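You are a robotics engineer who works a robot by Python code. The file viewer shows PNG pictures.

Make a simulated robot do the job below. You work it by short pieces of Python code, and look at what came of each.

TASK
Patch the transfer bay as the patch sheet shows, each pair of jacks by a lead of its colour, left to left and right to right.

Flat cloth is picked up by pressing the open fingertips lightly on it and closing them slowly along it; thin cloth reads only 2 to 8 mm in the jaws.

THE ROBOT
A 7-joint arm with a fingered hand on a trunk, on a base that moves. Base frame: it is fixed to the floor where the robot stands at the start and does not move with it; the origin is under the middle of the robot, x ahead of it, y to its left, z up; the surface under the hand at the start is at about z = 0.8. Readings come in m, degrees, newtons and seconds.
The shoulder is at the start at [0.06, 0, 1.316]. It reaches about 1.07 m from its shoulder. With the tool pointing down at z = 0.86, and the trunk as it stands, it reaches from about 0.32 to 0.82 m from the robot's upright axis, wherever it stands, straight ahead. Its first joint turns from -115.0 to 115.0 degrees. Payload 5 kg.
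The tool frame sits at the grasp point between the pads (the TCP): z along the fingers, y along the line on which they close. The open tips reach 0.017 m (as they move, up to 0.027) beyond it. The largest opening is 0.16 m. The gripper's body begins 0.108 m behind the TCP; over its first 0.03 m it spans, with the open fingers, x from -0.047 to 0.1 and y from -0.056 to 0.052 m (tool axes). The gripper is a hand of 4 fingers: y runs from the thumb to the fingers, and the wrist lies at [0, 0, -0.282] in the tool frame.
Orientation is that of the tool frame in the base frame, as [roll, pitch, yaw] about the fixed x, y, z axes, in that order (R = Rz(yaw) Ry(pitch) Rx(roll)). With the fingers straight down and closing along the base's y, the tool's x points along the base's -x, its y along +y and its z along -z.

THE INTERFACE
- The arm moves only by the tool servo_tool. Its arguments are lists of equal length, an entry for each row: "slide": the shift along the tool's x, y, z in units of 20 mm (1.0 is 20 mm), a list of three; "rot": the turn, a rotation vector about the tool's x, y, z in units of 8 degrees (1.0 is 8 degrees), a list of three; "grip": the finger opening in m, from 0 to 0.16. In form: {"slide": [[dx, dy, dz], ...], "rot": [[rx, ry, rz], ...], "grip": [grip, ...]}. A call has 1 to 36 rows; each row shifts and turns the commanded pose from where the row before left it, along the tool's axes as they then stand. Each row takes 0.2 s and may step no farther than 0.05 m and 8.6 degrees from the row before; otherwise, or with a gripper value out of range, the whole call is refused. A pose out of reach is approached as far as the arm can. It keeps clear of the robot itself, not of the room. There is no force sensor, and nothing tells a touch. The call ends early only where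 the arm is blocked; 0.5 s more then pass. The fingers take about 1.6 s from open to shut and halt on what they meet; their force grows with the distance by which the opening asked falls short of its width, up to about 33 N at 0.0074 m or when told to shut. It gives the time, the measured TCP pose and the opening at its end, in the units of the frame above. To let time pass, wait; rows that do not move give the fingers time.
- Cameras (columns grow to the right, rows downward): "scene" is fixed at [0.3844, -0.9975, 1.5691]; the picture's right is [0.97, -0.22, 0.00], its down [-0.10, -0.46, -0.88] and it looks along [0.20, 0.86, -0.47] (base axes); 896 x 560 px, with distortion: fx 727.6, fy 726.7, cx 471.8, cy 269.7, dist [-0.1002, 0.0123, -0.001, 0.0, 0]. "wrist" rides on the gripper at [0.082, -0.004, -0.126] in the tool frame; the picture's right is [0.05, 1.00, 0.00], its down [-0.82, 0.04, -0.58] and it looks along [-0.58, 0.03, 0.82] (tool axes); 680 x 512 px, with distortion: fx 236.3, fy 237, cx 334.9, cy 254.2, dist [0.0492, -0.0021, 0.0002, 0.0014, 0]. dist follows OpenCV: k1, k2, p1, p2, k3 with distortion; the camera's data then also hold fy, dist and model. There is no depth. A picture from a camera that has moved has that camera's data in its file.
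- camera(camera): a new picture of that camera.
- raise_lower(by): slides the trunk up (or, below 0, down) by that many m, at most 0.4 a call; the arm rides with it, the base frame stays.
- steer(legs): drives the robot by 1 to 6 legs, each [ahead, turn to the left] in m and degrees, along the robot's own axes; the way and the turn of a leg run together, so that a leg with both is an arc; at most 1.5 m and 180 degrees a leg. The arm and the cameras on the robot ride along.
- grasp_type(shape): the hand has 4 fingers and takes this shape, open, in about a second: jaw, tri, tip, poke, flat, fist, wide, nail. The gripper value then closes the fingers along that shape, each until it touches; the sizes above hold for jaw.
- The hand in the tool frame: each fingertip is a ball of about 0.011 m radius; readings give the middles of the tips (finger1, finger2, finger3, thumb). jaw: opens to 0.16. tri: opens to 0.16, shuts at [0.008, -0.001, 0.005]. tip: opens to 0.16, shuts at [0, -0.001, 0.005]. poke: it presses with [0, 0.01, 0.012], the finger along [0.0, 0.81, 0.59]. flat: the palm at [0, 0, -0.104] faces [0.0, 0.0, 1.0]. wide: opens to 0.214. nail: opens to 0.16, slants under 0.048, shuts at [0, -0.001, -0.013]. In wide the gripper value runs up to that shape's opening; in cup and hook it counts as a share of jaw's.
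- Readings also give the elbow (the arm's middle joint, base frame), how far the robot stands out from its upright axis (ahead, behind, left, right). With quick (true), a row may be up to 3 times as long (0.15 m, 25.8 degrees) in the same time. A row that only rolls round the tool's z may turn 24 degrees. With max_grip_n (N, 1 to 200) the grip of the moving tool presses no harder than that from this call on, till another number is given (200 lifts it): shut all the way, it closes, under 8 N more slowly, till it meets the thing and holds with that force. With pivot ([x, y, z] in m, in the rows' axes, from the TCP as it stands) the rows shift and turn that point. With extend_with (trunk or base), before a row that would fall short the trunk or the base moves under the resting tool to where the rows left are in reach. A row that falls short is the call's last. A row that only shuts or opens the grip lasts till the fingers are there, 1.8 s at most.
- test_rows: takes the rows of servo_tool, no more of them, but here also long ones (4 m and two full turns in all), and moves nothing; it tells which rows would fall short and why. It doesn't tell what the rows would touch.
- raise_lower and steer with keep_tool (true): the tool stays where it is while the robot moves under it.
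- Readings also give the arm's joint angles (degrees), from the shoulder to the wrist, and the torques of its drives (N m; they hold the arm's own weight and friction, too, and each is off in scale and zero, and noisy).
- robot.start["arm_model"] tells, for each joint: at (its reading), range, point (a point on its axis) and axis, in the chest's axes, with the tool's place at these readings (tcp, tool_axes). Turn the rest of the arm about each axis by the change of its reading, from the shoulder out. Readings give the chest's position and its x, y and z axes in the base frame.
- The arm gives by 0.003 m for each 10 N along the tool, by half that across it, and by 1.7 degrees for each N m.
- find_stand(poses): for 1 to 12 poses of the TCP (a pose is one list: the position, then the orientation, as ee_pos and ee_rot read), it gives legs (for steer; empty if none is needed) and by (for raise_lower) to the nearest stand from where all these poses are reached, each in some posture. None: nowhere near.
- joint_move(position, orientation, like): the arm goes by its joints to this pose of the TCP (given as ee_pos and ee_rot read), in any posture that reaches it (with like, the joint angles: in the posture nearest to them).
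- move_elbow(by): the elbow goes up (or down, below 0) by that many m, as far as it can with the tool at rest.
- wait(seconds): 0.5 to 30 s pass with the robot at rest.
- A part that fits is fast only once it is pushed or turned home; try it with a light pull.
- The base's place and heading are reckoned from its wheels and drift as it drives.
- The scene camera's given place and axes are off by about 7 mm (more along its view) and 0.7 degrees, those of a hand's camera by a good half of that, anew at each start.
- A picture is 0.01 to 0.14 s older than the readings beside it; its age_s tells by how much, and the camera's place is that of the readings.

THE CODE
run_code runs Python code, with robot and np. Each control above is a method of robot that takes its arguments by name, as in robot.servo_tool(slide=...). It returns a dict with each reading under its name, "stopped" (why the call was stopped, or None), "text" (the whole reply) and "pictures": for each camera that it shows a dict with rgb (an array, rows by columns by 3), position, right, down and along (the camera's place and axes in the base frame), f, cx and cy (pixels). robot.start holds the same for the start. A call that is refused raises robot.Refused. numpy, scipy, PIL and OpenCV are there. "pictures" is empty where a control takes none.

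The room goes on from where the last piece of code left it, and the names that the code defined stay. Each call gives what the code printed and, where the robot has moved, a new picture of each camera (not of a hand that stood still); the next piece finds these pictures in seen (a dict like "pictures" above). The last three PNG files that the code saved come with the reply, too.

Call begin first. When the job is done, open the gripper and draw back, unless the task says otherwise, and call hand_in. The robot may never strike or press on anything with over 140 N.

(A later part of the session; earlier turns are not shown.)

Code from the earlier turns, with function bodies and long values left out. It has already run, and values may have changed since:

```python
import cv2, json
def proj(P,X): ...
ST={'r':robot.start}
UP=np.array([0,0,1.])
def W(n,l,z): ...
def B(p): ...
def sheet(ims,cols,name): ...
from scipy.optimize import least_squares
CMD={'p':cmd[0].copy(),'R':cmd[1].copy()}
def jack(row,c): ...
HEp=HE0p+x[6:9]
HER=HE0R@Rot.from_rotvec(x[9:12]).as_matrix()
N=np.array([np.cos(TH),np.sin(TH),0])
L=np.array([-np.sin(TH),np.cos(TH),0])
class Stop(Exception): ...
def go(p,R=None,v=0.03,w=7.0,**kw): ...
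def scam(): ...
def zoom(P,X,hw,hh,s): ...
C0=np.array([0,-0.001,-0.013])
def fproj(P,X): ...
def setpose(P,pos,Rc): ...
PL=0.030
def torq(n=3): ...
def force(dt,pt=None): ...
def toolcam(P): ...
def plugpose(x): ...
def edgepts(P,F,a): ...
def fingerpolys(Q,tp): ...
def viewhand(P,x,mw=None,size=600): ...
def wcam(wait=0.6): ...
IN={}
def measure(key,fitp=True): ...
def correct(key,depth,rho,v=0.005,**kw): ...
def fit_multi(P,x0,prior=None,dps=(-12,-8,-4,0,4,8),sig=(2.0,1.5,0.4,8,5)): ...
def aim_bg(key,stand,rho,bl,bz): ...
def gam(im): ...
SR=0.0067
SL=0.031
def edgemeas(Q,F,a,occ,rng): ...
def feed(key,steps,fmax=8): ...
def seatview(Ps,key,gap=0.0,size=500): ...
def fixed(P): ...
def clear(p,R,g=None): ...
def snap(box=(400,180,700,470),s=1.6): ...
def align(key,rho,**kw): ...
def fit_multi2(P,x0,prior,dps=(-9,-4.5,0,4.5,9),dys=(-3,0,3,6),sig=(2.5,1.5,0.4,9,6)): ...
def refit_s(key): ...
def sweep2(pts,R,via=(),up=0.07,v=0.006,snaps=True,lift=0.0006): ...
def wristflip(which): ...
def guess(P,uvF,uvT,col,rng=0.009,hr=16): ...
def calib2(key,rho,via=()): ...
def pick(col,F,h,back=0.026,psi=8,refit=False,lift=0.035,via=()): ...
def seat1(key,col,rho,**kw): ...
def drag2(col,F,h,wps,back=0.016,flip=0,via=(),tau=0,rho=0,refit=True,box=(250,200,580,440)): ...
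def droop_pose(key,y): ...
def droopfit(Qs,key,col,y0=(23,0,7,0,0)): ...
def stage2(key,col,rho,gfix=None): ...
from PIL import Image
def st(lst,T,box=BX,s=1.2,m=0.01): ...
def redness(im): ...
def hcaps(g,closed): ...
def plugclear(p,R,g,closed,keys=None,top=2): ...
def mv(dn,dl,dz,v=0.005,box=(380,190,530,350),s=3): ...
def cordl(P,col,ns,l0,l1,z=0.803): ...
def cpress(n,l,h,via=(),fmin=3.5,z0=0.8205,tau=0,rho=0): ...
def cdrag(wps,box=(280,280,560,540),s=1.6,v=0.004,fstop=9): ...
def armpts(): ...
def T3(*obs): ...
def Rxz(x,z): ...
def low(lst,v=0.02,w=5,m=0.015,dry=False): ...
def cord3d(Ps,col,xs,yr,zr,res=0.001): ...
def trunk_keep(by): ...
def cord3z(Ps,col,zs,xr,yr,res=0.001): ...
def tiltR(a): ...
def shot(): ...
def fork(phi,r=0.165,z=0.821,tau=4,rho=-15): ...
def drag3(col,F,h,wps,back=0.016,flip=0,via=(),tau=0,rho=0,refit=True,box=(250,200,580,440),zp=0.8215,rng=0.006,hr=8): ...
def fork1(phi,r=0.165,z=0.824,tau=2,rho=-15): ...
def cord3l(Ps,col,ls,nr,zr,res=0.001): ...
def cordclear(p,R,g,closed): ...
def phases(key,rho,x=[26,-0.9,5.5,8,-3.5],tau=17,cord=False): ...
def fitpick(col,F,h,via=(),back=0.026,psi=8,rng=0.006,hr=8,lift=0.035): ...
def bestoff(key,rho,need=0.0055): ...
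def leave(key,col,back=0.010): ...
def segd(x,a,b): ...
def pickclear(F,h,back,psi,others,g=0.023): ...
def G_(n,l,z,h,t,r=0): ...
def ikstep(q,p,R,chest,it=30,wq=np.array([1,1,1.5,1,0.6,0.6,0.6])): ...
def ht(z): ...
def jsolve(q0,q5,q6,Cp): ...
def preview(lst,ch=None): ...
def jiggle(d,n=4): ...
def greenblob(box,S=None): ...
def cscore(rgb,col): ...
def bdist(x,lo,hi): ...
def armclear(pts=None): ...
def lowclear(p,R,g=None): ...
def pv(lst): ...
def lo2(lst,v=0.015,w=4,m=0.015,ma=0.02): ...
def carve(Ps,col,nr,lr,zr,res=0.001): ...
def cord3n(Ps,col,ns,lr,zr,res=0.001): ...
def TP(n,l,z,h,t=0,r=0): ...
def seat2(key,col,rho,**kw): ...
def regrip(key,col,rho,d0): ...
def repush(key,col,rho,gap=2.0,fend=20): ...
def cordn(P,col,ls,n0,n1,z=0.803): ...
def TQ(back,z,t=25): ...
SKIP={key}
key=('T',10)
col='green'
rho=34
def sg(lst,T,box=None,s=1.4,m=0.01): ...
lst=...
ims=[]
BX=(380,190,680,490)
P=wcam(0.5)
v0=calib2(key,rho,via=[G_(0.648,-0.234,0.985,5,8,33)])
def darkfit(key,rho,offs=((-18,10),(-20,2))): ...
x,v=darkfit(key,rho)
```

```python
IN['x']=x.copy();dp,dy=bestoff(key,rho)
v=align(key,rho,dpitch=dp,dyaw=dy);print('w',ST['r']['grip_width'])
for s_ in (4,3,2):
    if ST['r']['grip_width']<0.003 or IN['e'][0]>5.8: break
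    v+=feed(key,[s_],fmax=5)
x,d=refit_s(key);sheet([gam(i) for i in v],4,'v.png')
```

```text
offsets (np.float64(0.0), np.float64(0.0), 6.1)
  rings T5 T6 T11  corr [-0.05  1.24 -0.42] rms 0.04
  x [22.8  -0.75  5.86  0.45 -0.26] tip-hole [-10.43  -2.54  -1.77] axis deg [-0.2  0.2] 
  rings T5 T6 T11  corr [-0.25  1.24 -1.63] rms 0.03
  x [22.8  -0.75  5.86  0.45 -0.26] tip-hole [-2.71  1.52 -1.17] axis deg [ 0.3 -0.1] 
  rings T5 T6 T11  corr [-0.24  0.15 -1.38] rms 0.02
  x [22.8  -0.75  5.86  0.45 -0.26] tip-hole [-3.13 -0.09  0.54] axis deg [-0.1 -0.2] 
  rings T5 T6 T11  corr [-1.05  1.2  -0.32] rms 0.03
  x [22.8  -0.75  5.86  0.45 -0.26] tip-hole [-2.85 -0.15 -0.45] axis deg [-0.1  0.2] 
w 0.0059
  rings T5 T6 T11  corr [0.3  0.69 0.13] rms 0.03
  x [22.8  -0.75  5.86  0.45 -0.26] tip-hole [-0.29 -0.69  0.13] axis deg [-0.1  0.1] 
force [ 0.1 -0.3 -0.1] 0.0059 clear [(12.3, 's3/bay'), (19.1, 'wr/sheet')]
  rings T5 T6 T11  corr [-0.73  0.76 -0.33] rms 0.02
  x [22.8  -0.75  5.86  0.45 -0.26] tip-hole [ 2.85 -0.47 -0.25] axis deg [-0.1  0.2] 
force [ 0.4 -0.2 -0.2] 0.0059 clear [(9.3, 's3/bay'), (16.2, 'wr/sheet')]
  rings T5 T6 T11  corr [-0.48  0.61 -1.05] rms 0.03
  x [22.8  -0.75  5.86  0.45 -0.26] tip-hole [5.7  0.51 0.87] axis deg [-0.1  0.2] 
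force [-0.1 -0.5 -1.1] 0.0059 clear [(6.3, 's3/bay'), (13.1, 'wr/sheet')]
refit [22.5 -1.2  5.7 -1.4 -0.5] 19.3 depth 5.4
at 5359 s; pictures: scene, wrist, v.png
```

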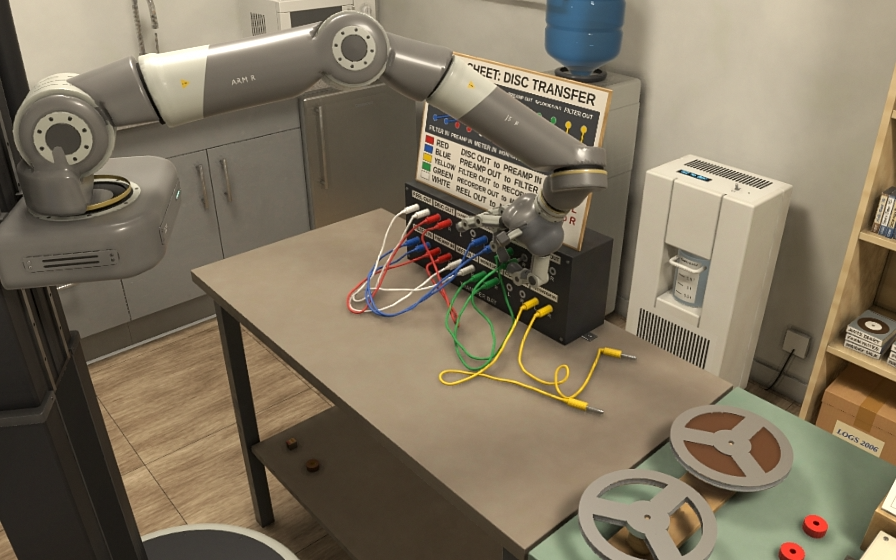

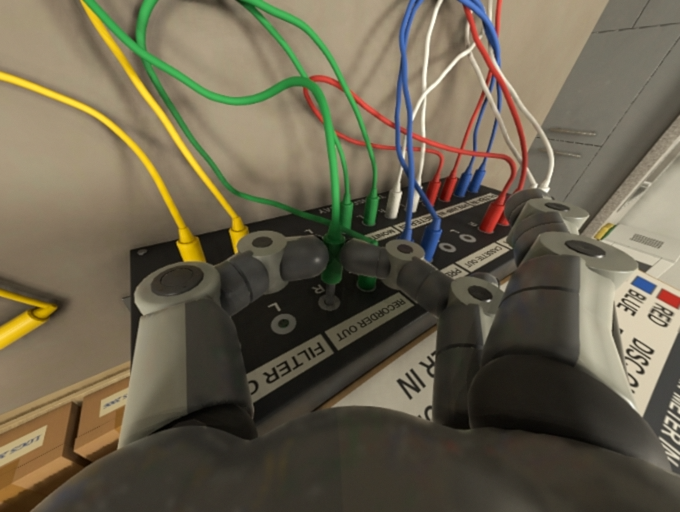

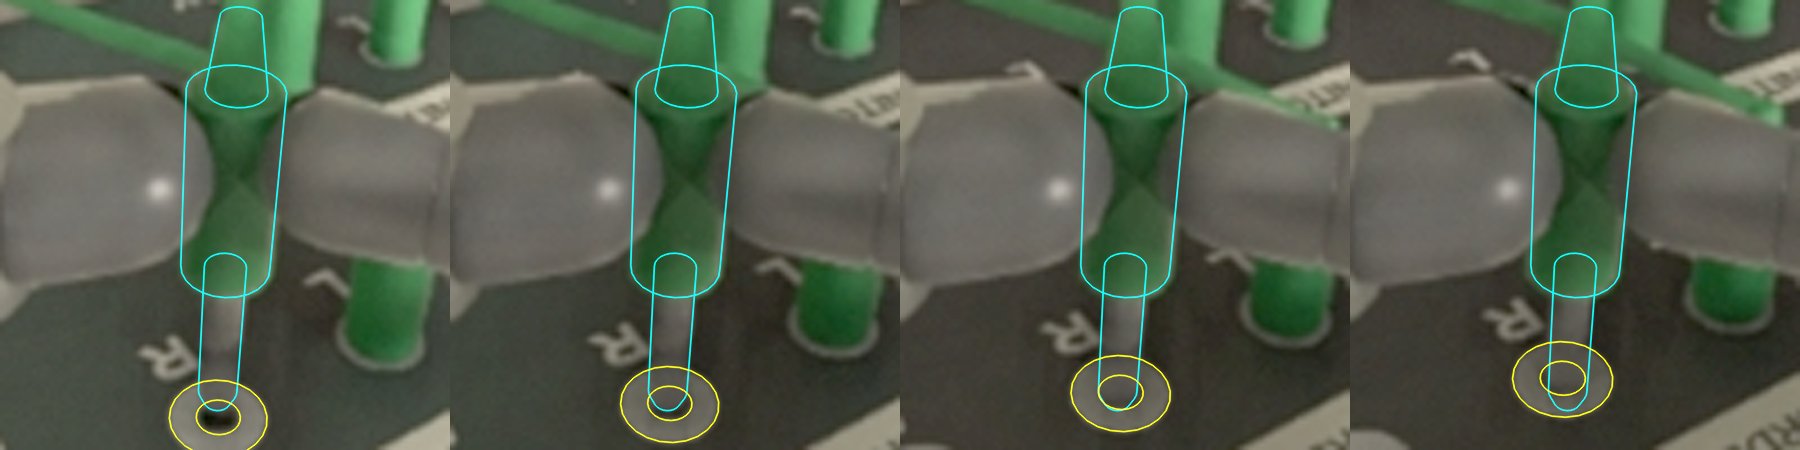

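```python
correct(key,0.0062,rho,v=0.0015);v=[measure(key,False)]
for i in range(3):
    if IN['e'][0]>7.3 or clear(IN['p'],IN['R'])[0][0]<0.004: break
    v+=feed(key,[1.2],fmax=5)
x,d=refit_s(key);sheet([gam(i) for i in v],4,'v.png')
```

```text
rings T5 T6 T11  corr [-0.12  0.53 -0.53] rms 0.03
  x [22.8  -0.75  5.86  0.45 -0.26] tip-hole [ 5.7  -0.46 -0.54] axis deg [ 0.3 -0.3] 
  rings T5 T6 T11  corr [-0.34  0.46 -0.85] rms 0.04
  x [22.8  -0.75  5.86  0.45 -0.26] tip-hole [ 6.94  0.41 -0.67] axis deg [ 0.3 -0.2] 
force [-0.1 -0.3  0.1] 0.0059 clear [(5.5, 's3/bay'), (9.2, 'wr/sheet')]
  rings T5 T6 T11  corr [-0.29  1.25 -0.48] rms 0.04
  x [22.8  -0.75  5.86  0.45 -0.26] tip-hole [ 7.79 -0.26  0.08] axis deg [ 0.3 -0.2] 
force [-0.3  0.1 -0.3] 0.0059 clear [(4.6, 's3/bay'), (8.5, 'wr/sheet')]
refit [22.7 -1.1  5.3  0.7  0.2] 20.1 depth 7.7
at 5365 s; pictures: scene, wrist, v.png
```

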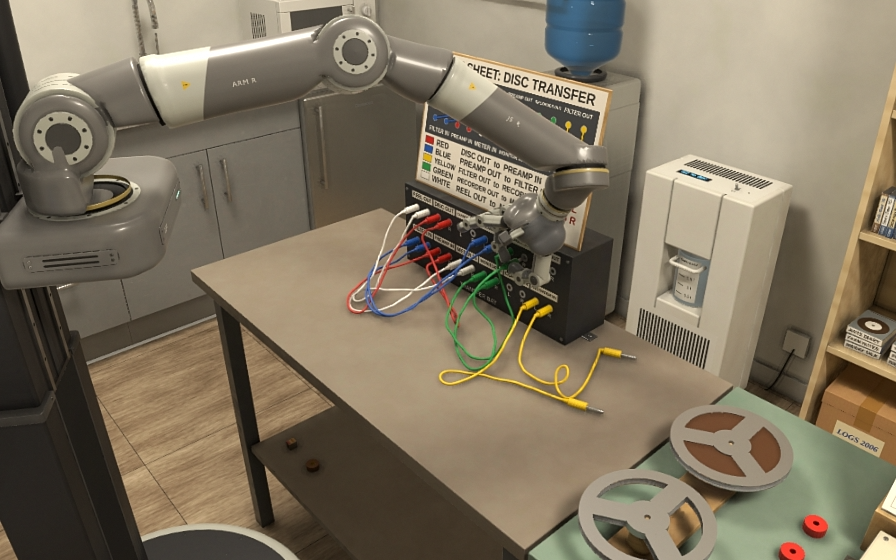

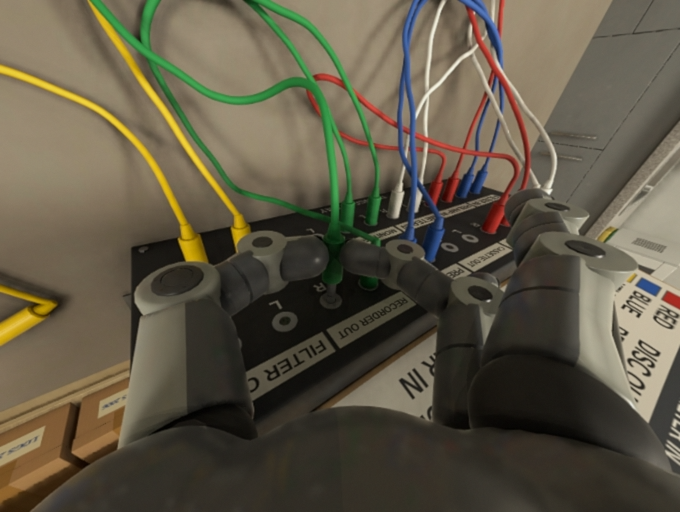

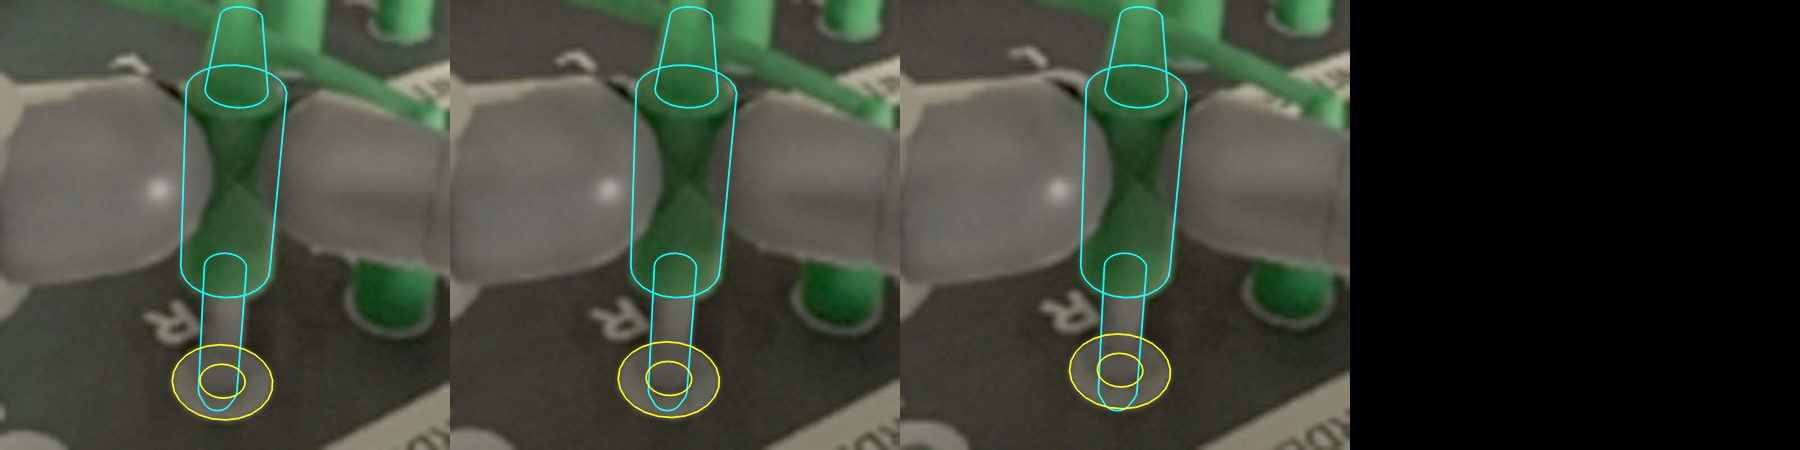

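```python
feed(key,[1.2],fmax=5)
d,v=regrip(key,col,rho,min(7.5,IN['e'][0]-0.8))
sheet(v,len(v),'a.png');print(d)
```

```text
rings T5 T6 T11  corr [-0.17  0.3  -0.43] rms 0.03
  x [22.8  -0.75  5.86  0.45 -0.26] tip-hole [ 8.51  0.4  -0.18] axis deg [ 0.3 -0.2] 
force [-0.7 -0.3 -0.6] 0.0059 clear [(3.9, 's3/bay'), (7.6, 'wr/sheet')]
  rings T5 T6 T11  corr [-0.21  1.09 -0.82] rms 0.03
  rings T5 T6 T11 B9  corr [-0.87  0.54 -0.68] rms 0.04
gap 23.5
  rings T5 T6 T11 B9  corr [-0.78  1.25 -1.07] rms 0.06
  x [26.  -0.8  5.8  9.  -3.5] tip-hole [ 7.67 -1.79 -0.31] axis deg [-0.2  0.5] 
  rings T5 T6 T11 B9  corr [-0.92  1.32 -0.75] rms 0.05
  x [26.  -0.8  5.8  9.  -3.5] tip-hole [ 7.4  -1.39 -0.04] axis deg [-0.3  0.2] 
  rings T5 T6 T11 B9  corr [ 0.54  0.83 -0.81] rms 0.03
  x [26.  -0.8  5.8  9.  -3.5] tip-hole [ 7.34 -0.57 -0.37] axis deg [ 0.  -0.1] 
  rings T5 T6 T11 B9  corr [ 0.56  0.86 -0.86] rms 0.03
  x [26.  -0.8  5.8  9.  -3.5] tip-hole [ 7.36 -0.52 -0.39] axis deg [ 0.  -0.1] 
  rings T5 T6 T11 B9  corr [ 0.4   1.03 -0.32] rms 0.04
  x [26.  -0.8  5.8  9.  -3.5] tip-hole [ 7.34 -0.54 -0.61] axis deg [ 0.1 -0.2] 
force [-2.7  0.1  0.6] 0.0015 clear [(11.3, 's3/bay'), (29.4, 's3/sheet')]
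  rings T5 T6 T11 B9  corr [ 0.2   1.36 -0.62] rms 0.03
  x [26.  -0.8  5.8  9.  -3.5] tip-hole [ 7.45 -0.59 -0.98] axis deg [ 0.1 -0.3] 
force [-6.   0.5  0.9] 0.0015 clear [(11.2, 's3/bay'), (29.3, 's3/sheet')]
  rings T5 T6 T11 B9  corr [ 0.15  1.35 -0.59] rms 0.03
  x [26.  -0.8  5.8  9.  -3.5] tip-hole [ 7.45 -0.64 -0.96] axis deg [ 0.2 -0.4] 
force [-9.4  1.   0. ] 0.0014 clear [(11.2, 's3/bay'), (29.3, 's3/sheet')]
STOP force
  rings T5 T6 T11 B9  corr [-0.75  1.11  0.03] rms 0.04
  x [26.  -0.8  5.8  9.  -3.5] tip-hole [ 7.78 -0.9  -0.59] axis deg [ 0.2 -0.5] 
force [-12.9  -0.4  -0.6] 0.0013 clear [(10.8, 's3/bay'), (28.9, 's3/sheet')]
STOP force
  rings T5 T6 T11 B9  corr [-0.68  1.07  0.01] rms 0.05
  x [26.  -0.8  5.8  9.  -3.5] tip-hole [ 7.87 -0.92 -0.91] axis deg [ 0.2 -0.5] 
force [-15.1  -0.6   0.6] 0.0013 clear [(10.7, 's3/bay'), (28.8, 's3/sheet')]
STOP force
refit [21.1 -1.2  6.5  3.2 -2. ] 19.9 depth 2.9
  rings T5 T6 T11 B9  corr [-0.68  1.07  0.01] rms 0.05
23.5
2.9314169386137614
at 5391 s; pictures: scene, wrist, a.png
```

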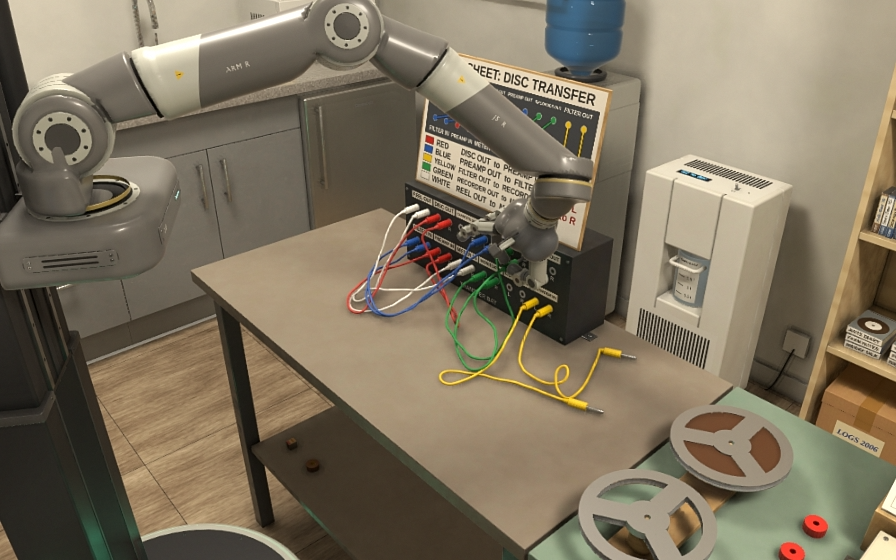

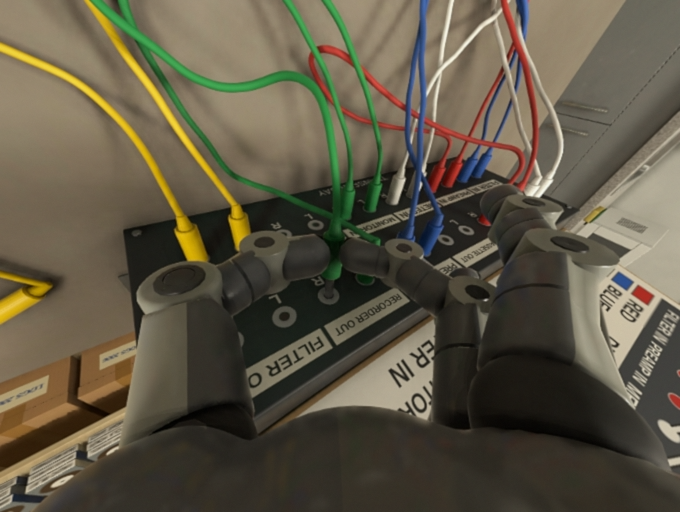

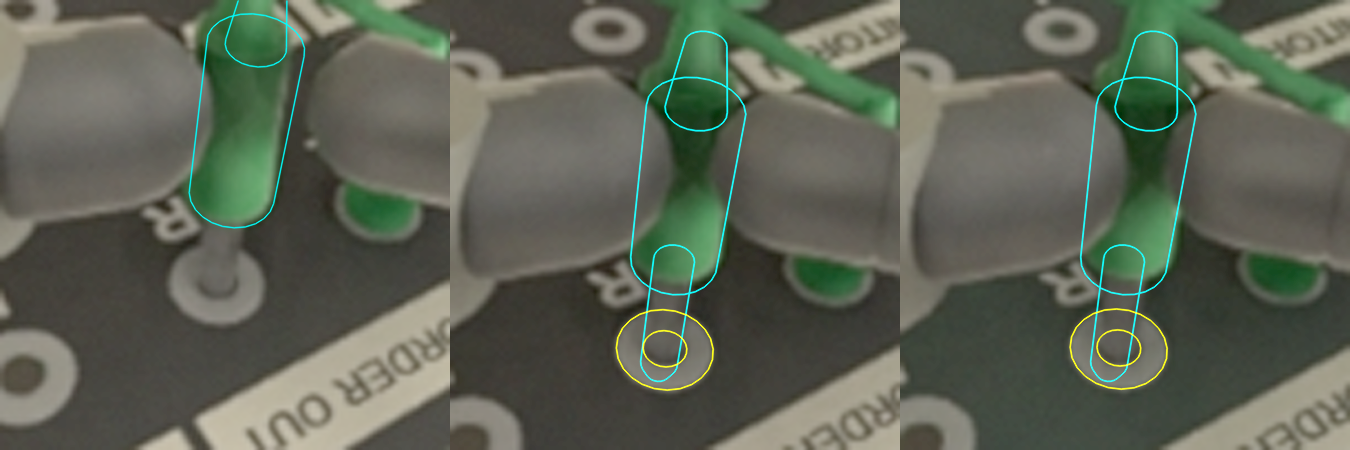

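```python
go(CMD['p']-N*0.006,v=0.002);print(force(torq(3)-IN['t0']).round(1))
im0=measure(key,False);x,d=refit_s(key);IN['x']=x.copy();im1=measure(key,False);x2,d=refit_s(key)
S=scam();Q=fixed(IN['P'])
sheet([gam(im0),gam(im1),gam(zoom(toolcam(IN['P']),plugpose(x)[0]-plugpose(x)[1]*0.008,50,50,4.5)[0])]+seatview([S],key,gap=0.023,size=450),4,'v.png')
```

```text
[-2.7 -2.   0.9]
  rings T5 T6 T11 B9  corr [-0.3   0.52 -0.07] rms 0.04
  x [26.  -0.8  5.8  9.  -3.5] tip-hole [ 7.98 -0.82 -0.71] axis deg [ 0.  -0.3] 
refit [20.8 -1.3  6.3  3.3 -2.4] 18.7 depth 2.8
  rings T5 T6 T11 B9  corr [-0.3   0.52 -0.06] rms 0.04
  x [20.84 -1.29  6.26  3.34 -2.41] tip-hole [ 3.24 -2.98  3.4 ] axis deg [-2.2  5. ] 
refit [20.7 -1.2  6.7  2.6 -2.3] 20.6 depth 3.1
  rings T5 T6 T11 B9  corr [-0.3   0.52 -0.06] rms 0.04
at 5395 s; pictures: scene, wrist, v.png
```

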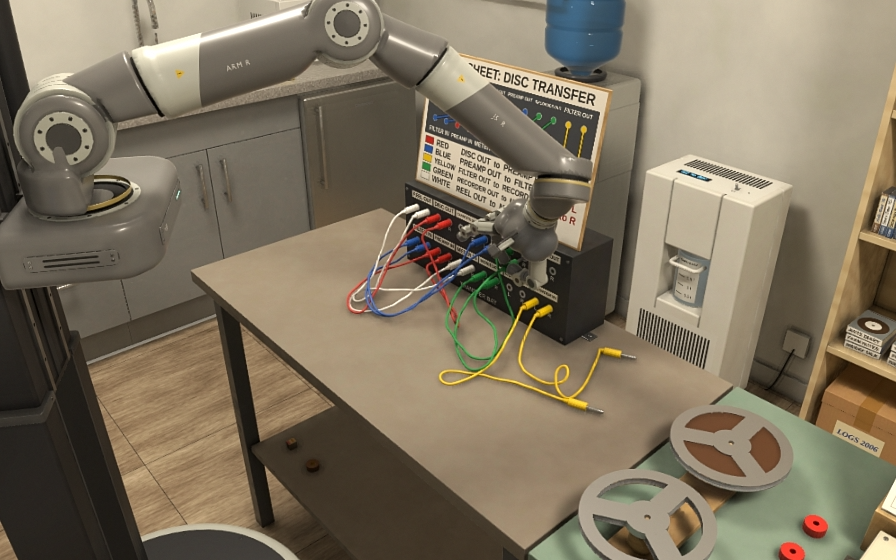

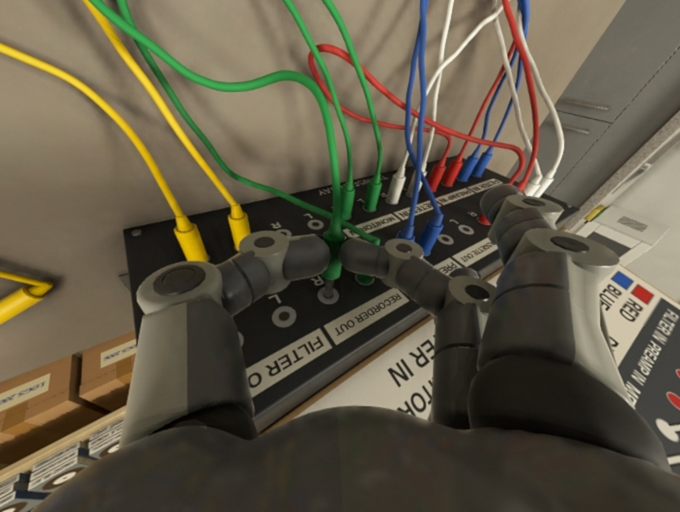

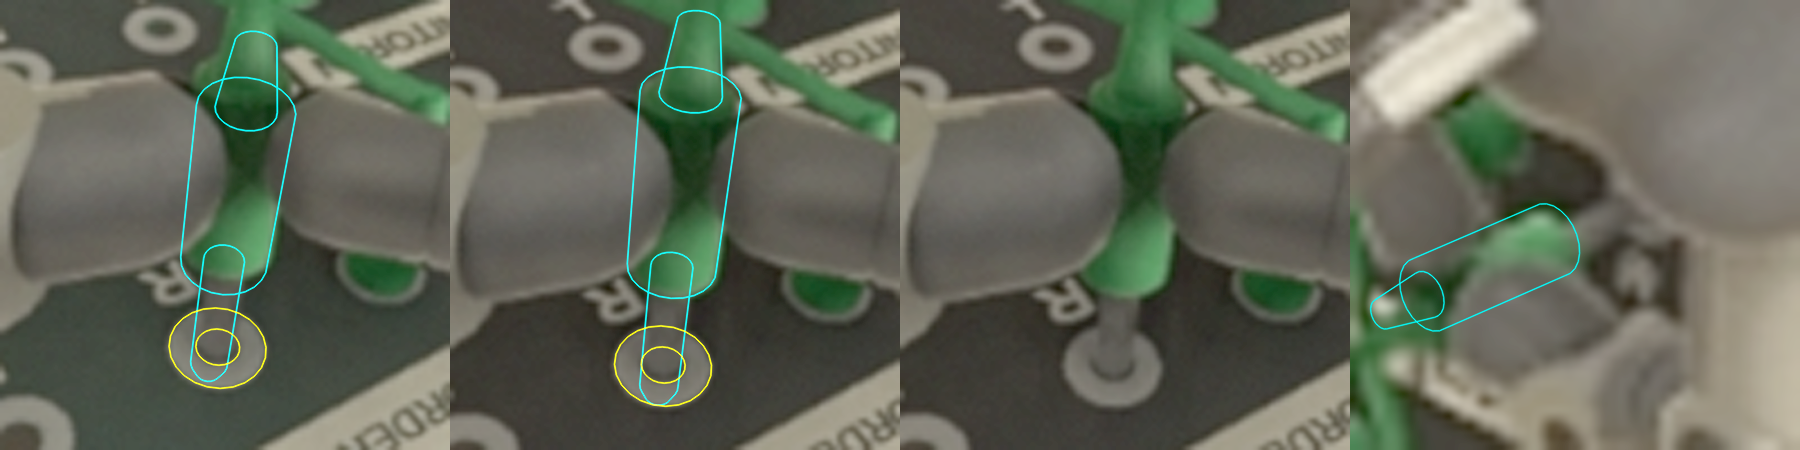

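```python
def x_from_world(tip,aw,p,R):
    a=R.T@aw;F=R.T@(tip-p)-a*PL;ps=np.arcsin(a[1]);ph=np.arctan2(a[2],-a[0]);u=np.array([-np.sin(ph),0,-np.cos(ph)])
    sol=np.linalg.solve(np.c_[a,[0,1,0],-u],(F-C0)*1000);return np.r_[sol,np.degrees(ph),np.degrees(ps)]
def holefit(key,P=None):
    P=IN['P'] if P is None else P;p,R=IN['p'],IN['R'];Q=toolcam(P);occ=fingerpolys(Q,P['tips']);res_=[]
    def X(y):
        aw=N+L*np.radians(y[3])+UP*np.radians(y[4]);aw/=np.linalg.norm(aw);return x_from_world(jack(*key)+W(*y[:3])*0.001,aw,p,R)
    for d0 in (3,6,9):
      for p0 in (-3,1,5):
        y=np.array([d0,0,0,0,p0],float)
        for rng in (3,2,1.5,1.5):
            F,a=plugpose(X(y));m,n,w,tag=edgemeas(Q,F,a,occ,rng);w=w*(tag!=5)
            def rs(y):
                F,a=plugpose(X(y));return ((fproj(Q,edgepts(Q,F,a)[0][:,0])-m)*n).sum(1)
            ww=w/np.sqrt(1+(rs(y)/(rng*0.5))**2)
            y=least_squares(lambda y:np.r_[rs(y)*ww/0.6,y[1:3]/0.5,(y[0]-d0)/6,y[3:]/8,(X(y)[2]-6.3)/1.0],y,loss='soft_l1').x
        res_.append(((w*np.exp(-0.5*(rs(y)/0.55)**2)).sum(),y))
    res_.sort(key=lambda r:-r[0])
    for s,y in res_[:3]: print(round(s,1),'depth,dl,dz,yaw,pitch',y.round(1),'x',X(y).round(1))
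    return X(res_[0][1]),res_[0][1]
xh,yh=holefit(key)
p,R=IN['p'],IN['R'];J=jack('T',9)
print(sorted((round(1000*(min(segd(p+R@c,J,J-N*SL)-SR,segd(p+R@c,J,J-N*0.044)-0.003)-r),1),nm) for nm,c,r in hcaps(0.002,True))[:3])
sheet([gam(viewhand(IN['P'],xh,None,450))],1,'v.png')
```

```text
29.9 depth,dl,dz,yaw,pitch [ 4.2 -0.2  0.4  0.9  1.7] x [22.1 -1.3  6.3  7.8 -1.7]
29.9 depth,dl,dz,yaw,pitch [ 4.2 -0.2  0.4  0.9  1.7] x [22.1 -1.3  6.3  7.8 -1.7]
29.7 depth,dl,dz,yaw,pitch [ 4.2 -0.2  0.4  0.9  1.6] x [22.1 -1.3  6.3  7.9 -1.7]
[(np.float64(13.9), 'fi'), (np.float64(14.2), 'fi'), (np.float64(14.8), 'fi')]
at 5395 s; pictures: v.png
```

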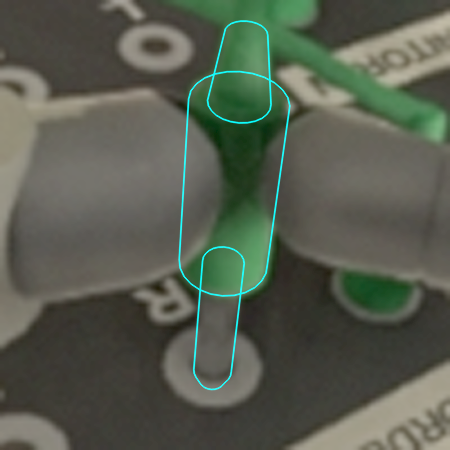

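```python
IN['x']=xh.copy();measure(key,False)
go(CMD['p']-N*0.0015,v=0.0015);measure(key,False)
correct(key,0.003,rho,v=0.0015,dz=-0.0003);v=[measure(key,False)];xh,yh=holefit(key);IN['t0']=torq(3)
for i in range(4):
    v+=feed(key,[1.3],fmax=3)
    if force(torq(2)-IN['t0'])[0]<-3: break
xh,yh=holefit(key)
sheet([gam(i) for i in v][-4:],4,'v.png')
```

```text
rings T5 T6 T11 B9  corr [-0.32  0.52 -0.04] rms 0.05
  x [22.11 -1.27  6.3   7.84 -1.73] tip-hole [ 4.21 -0.19  0.43] axis deg [0.9 1.7] 
  rings T5 T6 T11 B9  corr [-0.27  0.53 -0.1 ] rms 0.06
  x [22.11 -1.27  6.3   7.84 -1.73] tip-hole [ 4.07 -0.22  0.98] axis deg [0.8 1.7] 
  rings T5 T6 T11 B9  corr [ 0.21  0.46 -0.75] rms 0.02
  x [22.11 -1.27  6.3   7.84 -1.73] tip-hole [ 3.91 -0.42 -0.16] axis deg [-0.1  0.1] 
28.5 depth,dl,dz,yaw,pitch [ 4.  -0.1  0.3  0.3  0.6] x [22.2 -1.3  6.3  7.6 -1.2]
28.4 depth,dl,dz,yaw,pitch [ 3.9 -0.1  0.3  0.3  0.6] x [22.1 -1.3  6.2  7.7 -1.2]
22.7 depth,dl,dz,yaw,pitch [ 4.2 -0.4 -0.2 -0.7 -0.2] x [22.5 -0.6  6.4  7.8 -2.4]
  rings T5 T6 T11 B9  corr [ 0.28  0.47 -0.73] rms 0.03
  x [22.11 -1.27  6.3   7.84 -1.73] tip-hole [ 3.96 -0.47 -0.15] axis deg [-0.   0.1] 
force [-1.8  1.   0.3] 0.0006 clear [(8.2, 's3/bay'), (26.3, 's3/sheet')]
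  rings T5 T6 T11 B9  corr [-0.16  0.75 -0.92] rms 0.04
  x [22.11 -1.27  6.3   7.84 -1.73] tip-hole [ 4.02 -0.55 -0.37] axis deg [0.1 0.1] 
force [-6.5  2.1  0.9] 0.0006 clear [(8.3, 's3/bay'), (26.4, 's3/sheet')]
STOP force
29.5 depth,dl,dz,yaw,pitch [ 4.  -0.1  0.3  0.6  0.8] x [22.1 -1.3  6.2  7.6 -0.9]
29.5 depth,dl,dz,yaw,pitch [ 4.1 -0.1  0.3  0.6  0.9] x [22.1 -1.3  6.3  7.5 -0.9]
20.7 depth,dl,dz,yaw,pitch [ 4.4 -0.7 -0.6 -1.4 -0.9] x [22.6  0.1  6.4  7.9 -3.5]
at 5405 s; pictures: scene, wrist, v.png
```

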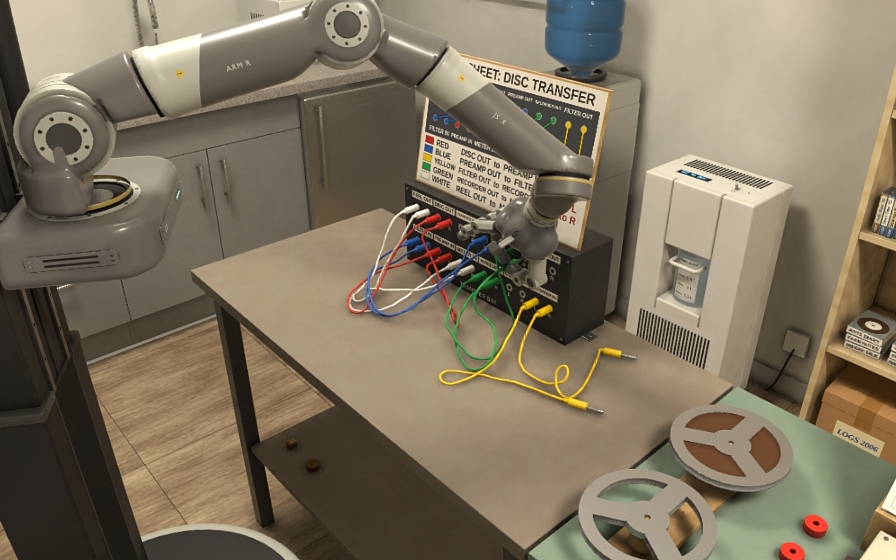

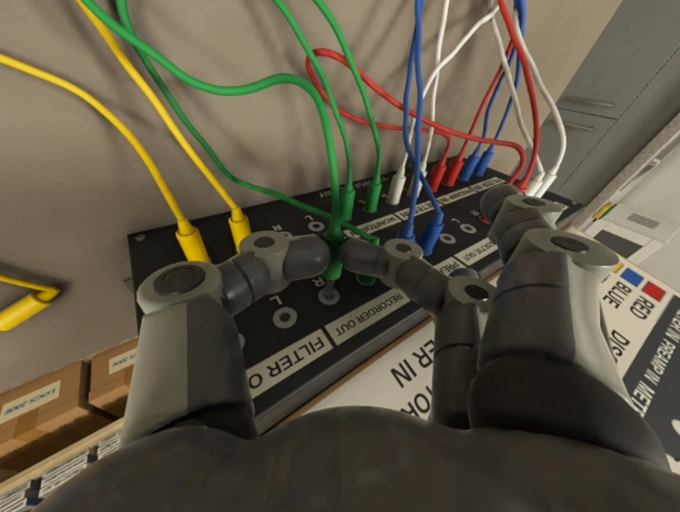

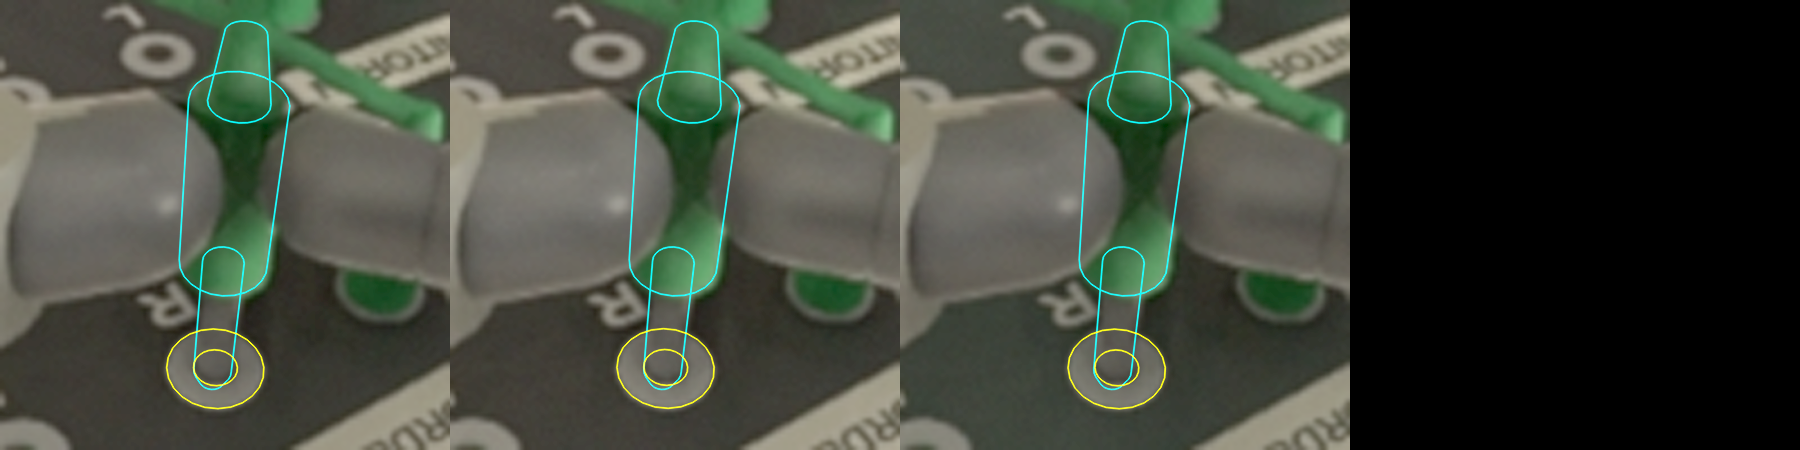

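```python
go(CMD['p']-N*0.0026,v=0.0015);print(force(torq(3)-IN['t0']).round(1));measure(key,False)
Ps=[IN['P']]+[wcam(0.5) for i in range(3)];M=dict(Ps[0]);M['rgb']=np.mean([p_['rgb'] for p_ in Ps],0).astype(np.uint8);M.pop('_lin',None)
Q=setpose(M,IN['p']+IN['R']@HEp,IN['R']@HER);Ss=[scam() for i in range(4)];S=dict(Ss[0]);S['rgb']=np.mean([s_['rgb'] for s_ in Ss],0).astype(np.uint8)
def big(P,X,r=20,s=14):
    u=np.round(proj(P,X)[0]).astype(int);im=P['rgb'][u[1]-r:u[1]+r,u[0]-r:u[0]+r].astype(np.float32);im=(im-im.min())/(np.percentile(im,97)-im.min())*255
    return cv2.resize(np.clip(im,0,255).astype(np.uint8),None,fx=s,fy=s,interpolation=cv2.INTER_CUBIC)
sheet([big(Q,jack(*key)),big(Q,jack('T',11)),big(S,jack(*key))],3,'v.png');Image.fromarray(snap((440,150,620,330),5)).save('b.png')
```

```text
[-2.7  3.6  1.1]
  rings T5 T6 T11 B9  corr [-0.15  0.71 -0.91] rms 0.04
  x [22.11 -1.27  6.3   7.84 -1.73] tip-hole [ 3.88 -0.64 -0.18] axis deg [0.1 0.2]
at 5410 s; pictures: scene, wrist, v.png, b.png
```

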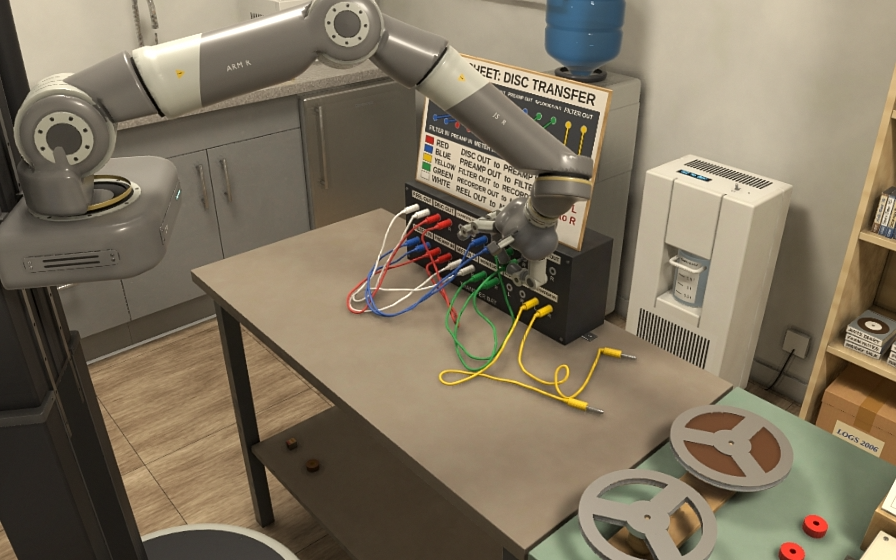

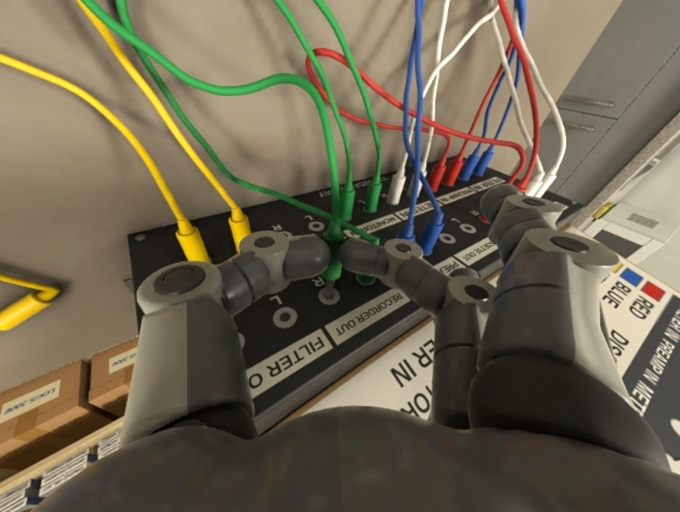

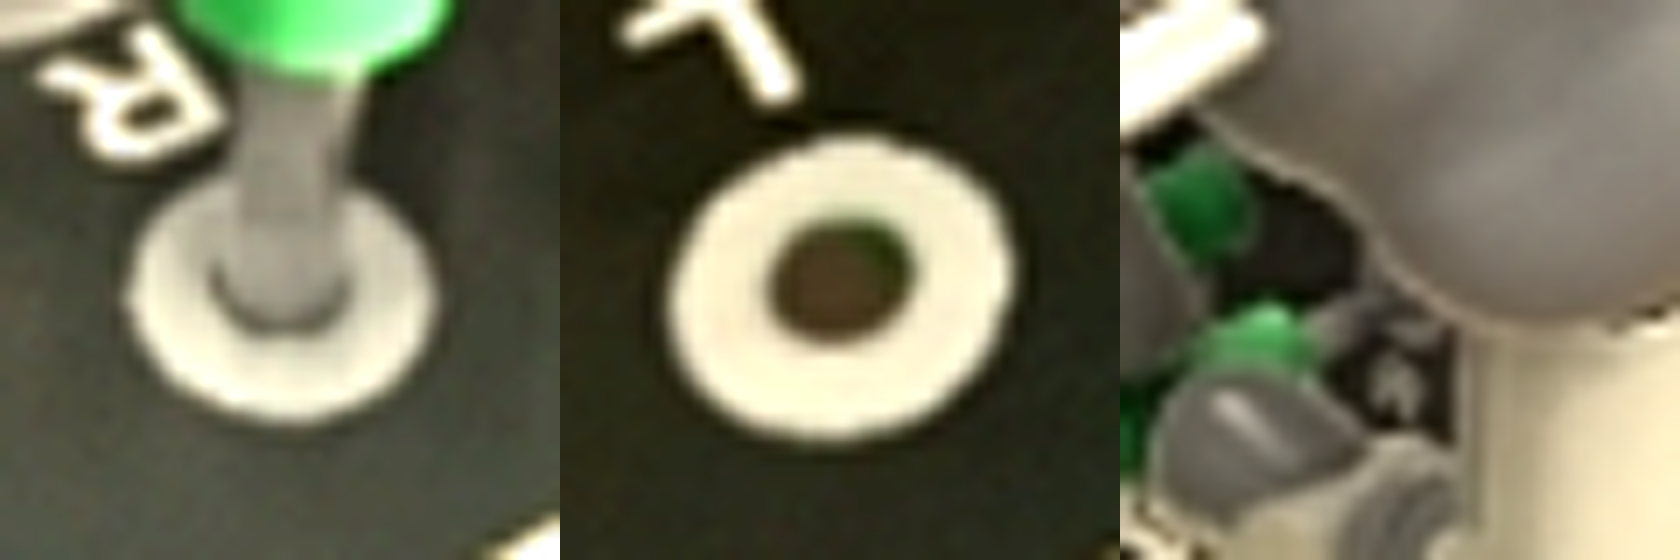

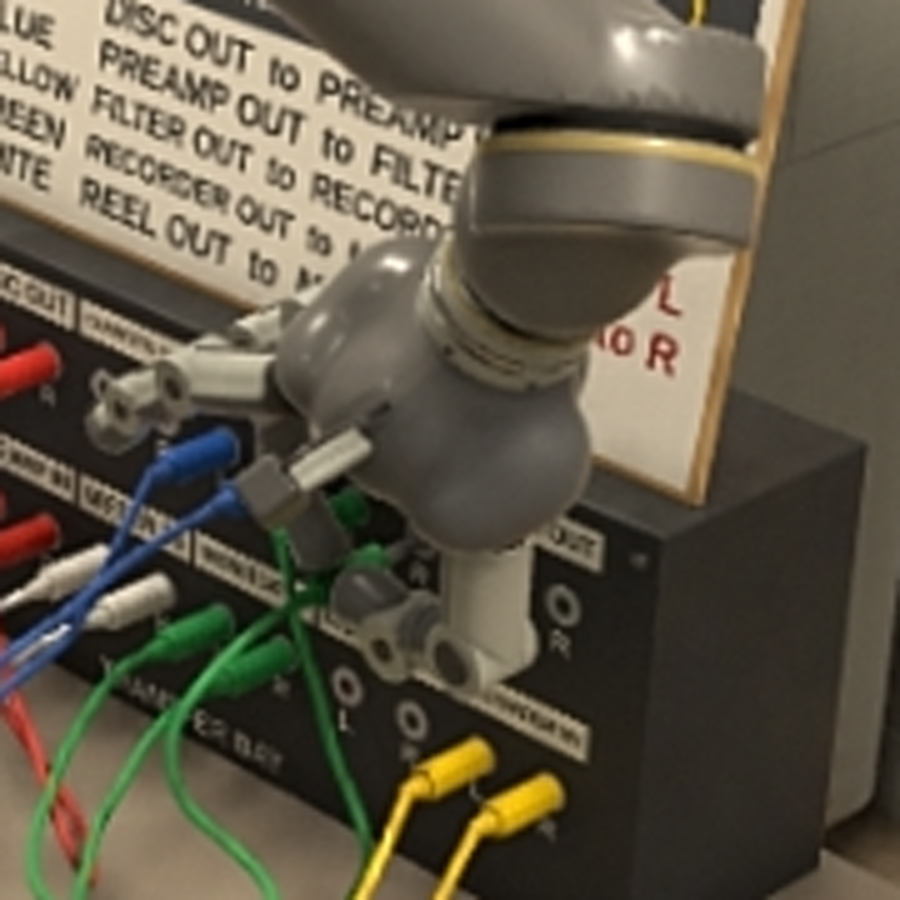

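```python
pc=CMD['p'].copy();Rc=CMD['R'].copy();p0=np.array(ST['r']['ee_pos']);t0=IN['t0']
done=False
for dl,dz in ((0,0),(0,1.2),(-1.2,0.6),(-1.2,-0.8),(0,-1.5),(1.2,-0.8),(1.2,0.8),(0,0)):
    go(pc+W(0.002,dl*0.001,dz*0.001),Rc,v=0.002);f=force(torq(2)-t0);m=B(np.array(ST['r']['ee_pos'])-p0)*1000
    print((dl,dz),'moved',m.round(1),'f',f.round(1),ST['r']['grip_width'])
    if m[0]>1.5 or np.linalg.norm(f)>12: break
im=measure(key,False);xh,yh=holefit(key);sheet([gam(im)],1,'v.png')
```

```text
(0, 0) moved [0.  0.2 0. ] f [-5.   1.9  0.5] 0.0009
(0, 1.2) moved [-0.2 -1.3  1.2] f [-5.7  1.7  0.9] 0.001
(-1.2, 0.6) moved [-0.1 -1.6  0.9] f [-8.7  4.   1.1] 0.001
(-1.2, -0.8) moved [ 0.5 -2.  -0.8] f [-9.   4.3  3.4] 0.001
(0, -1.5) moved [ 0.5 -1.8 -0.9] f [-8.9  2.   3.7] 0.0011
(1.2, -0.8) moved [ 0.4 -1.5 -0.6] f [-8.2 -0.2  1.5] 0.0011
(1.2, 0.8) moved [-0.1 -1.2 -1.4] f [-7.7 -0.4 -1.6] 0.0012
(0, 0) moved [-0.1 -1.4 -1.9] f [-5.6  1.2  2.3] 0.0012
  rings T5 T6 T11 B9  corr [-0.27  1.55  0.32] rms 0.03
  x [22.11 -1.27  6.3   7.84 -1.73] tip-hole [ 3.85 -0.18  0.04] axis deg [0.  0.1] 
29.1 depth,dl,dz,yaw,pitch [ 3.6 -0.2  0.3  0.5  0.8] x [21.8 -1.9  6.3  7.6 -0.9]
28.9 depth,dl,dz,yaw,pitch [ 3.5 -0.2  0.3  0.5  0.8] x [21.8 -1.9  6.2  7.6 -0.9]
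19.4 depth,dl,dz,yaw,pitch [3.4 0.4 0.5 2.8 2. ] x [21.7 -3.6  6.2  7.9  1.7]
at 5422 s; pictures: scene, wrist, v.png
```

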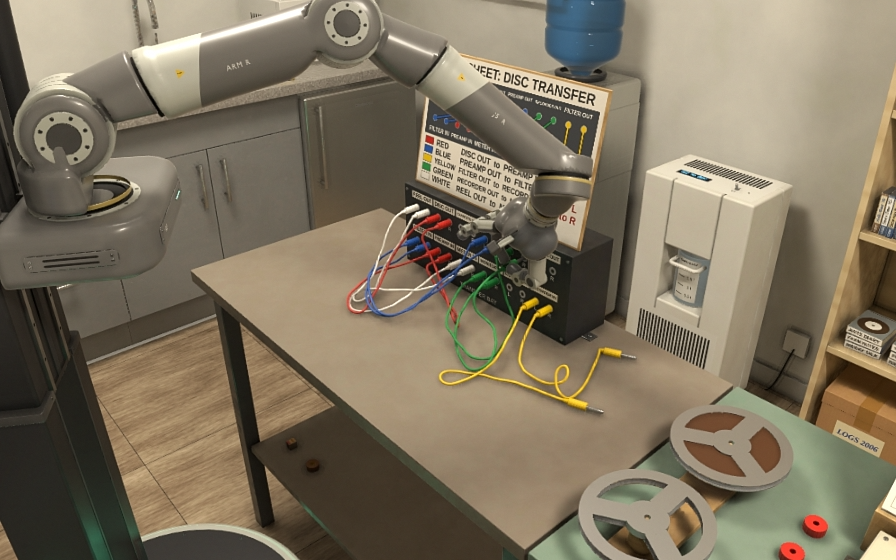

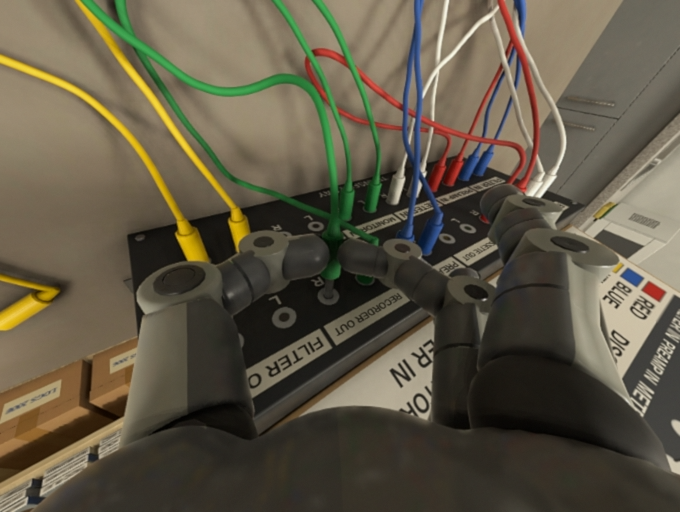

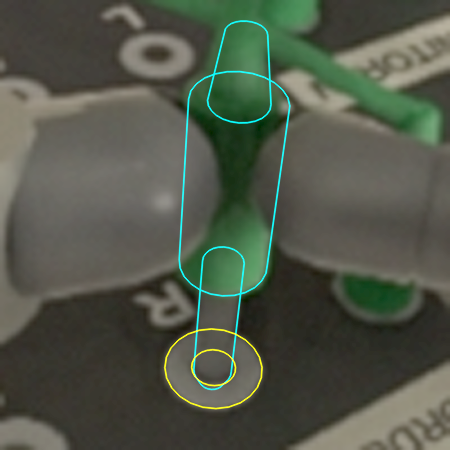

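```python
go(pc+W(0,0.0005,0.0003),Rc,v=0.002);p0=np.array(ST['r']['ee_pos']);print(force(torq(2)-t0).round(1))
for k in range(1,8):
    go(pc+W(-0.001*k,0.0005,0.0003),Rc,v=0.002);f=force(torq(2)-t0);m=B(np.array(ST['r']['ee_pos'])-p0)*1000
    print(k,'moved',m.round(1),'f',f.round(1),ST['r']['grip_width'])
    if m[0]<-1.2 or np.linalg.norm(f)>14: break
im=measure(key,False);xh,yh=holefit(key);sheet([gam(im),big(setpose(IN['P'],IN['p']+IN['R']@HEp,IN['R']@HER),jack(*key),25,9)],2,'v.png')
```

```text
[-3.3 -0.   0.5]
1 moved [0. 0. 0.] f [-1.8  0.8  0.5] 0.0008
2 moved [-0.1  0.2  0.3] f [0.7 0.5 0.8] 0.0008
3 moved [-0.1  0.2  0.3] f [1.1 0.8 0.3] 0.0008
4 moved [-4.6  4.4  3.7] f [-7.8  7.3  4.4] 0.0002
  rings T5 T6 T11 B9  corr [-0.25  0.26 -0.72] rms 0.04
  x [22.11 -1.27  6.3   7.84 -1.73] tip-hole [-1.18  3.47  2.38] axis deg [0.6 0.4] 
24.4 depth,dl,dz,yaw,pitch [ 3.3 -0.1  0.1 -0.1 -0.1] x [26.4 -4.7  6.2  7.8 -2.6]
24.3 depth,dl,dz,yaw,pitch [ 3.3 -0.1  0.1 -0.1 -0.1] x [26.4 -4.7  6.2  7.8 -2.6]
24.2 depth,dl,dz,yaw,pitch [ 3.3 -0.1  0.1 -0.1 -0. ] x [26.4 -4.7  6.3  7.8 -2.6]
at 5430 s; pictures: scene, wrist, v.png
```

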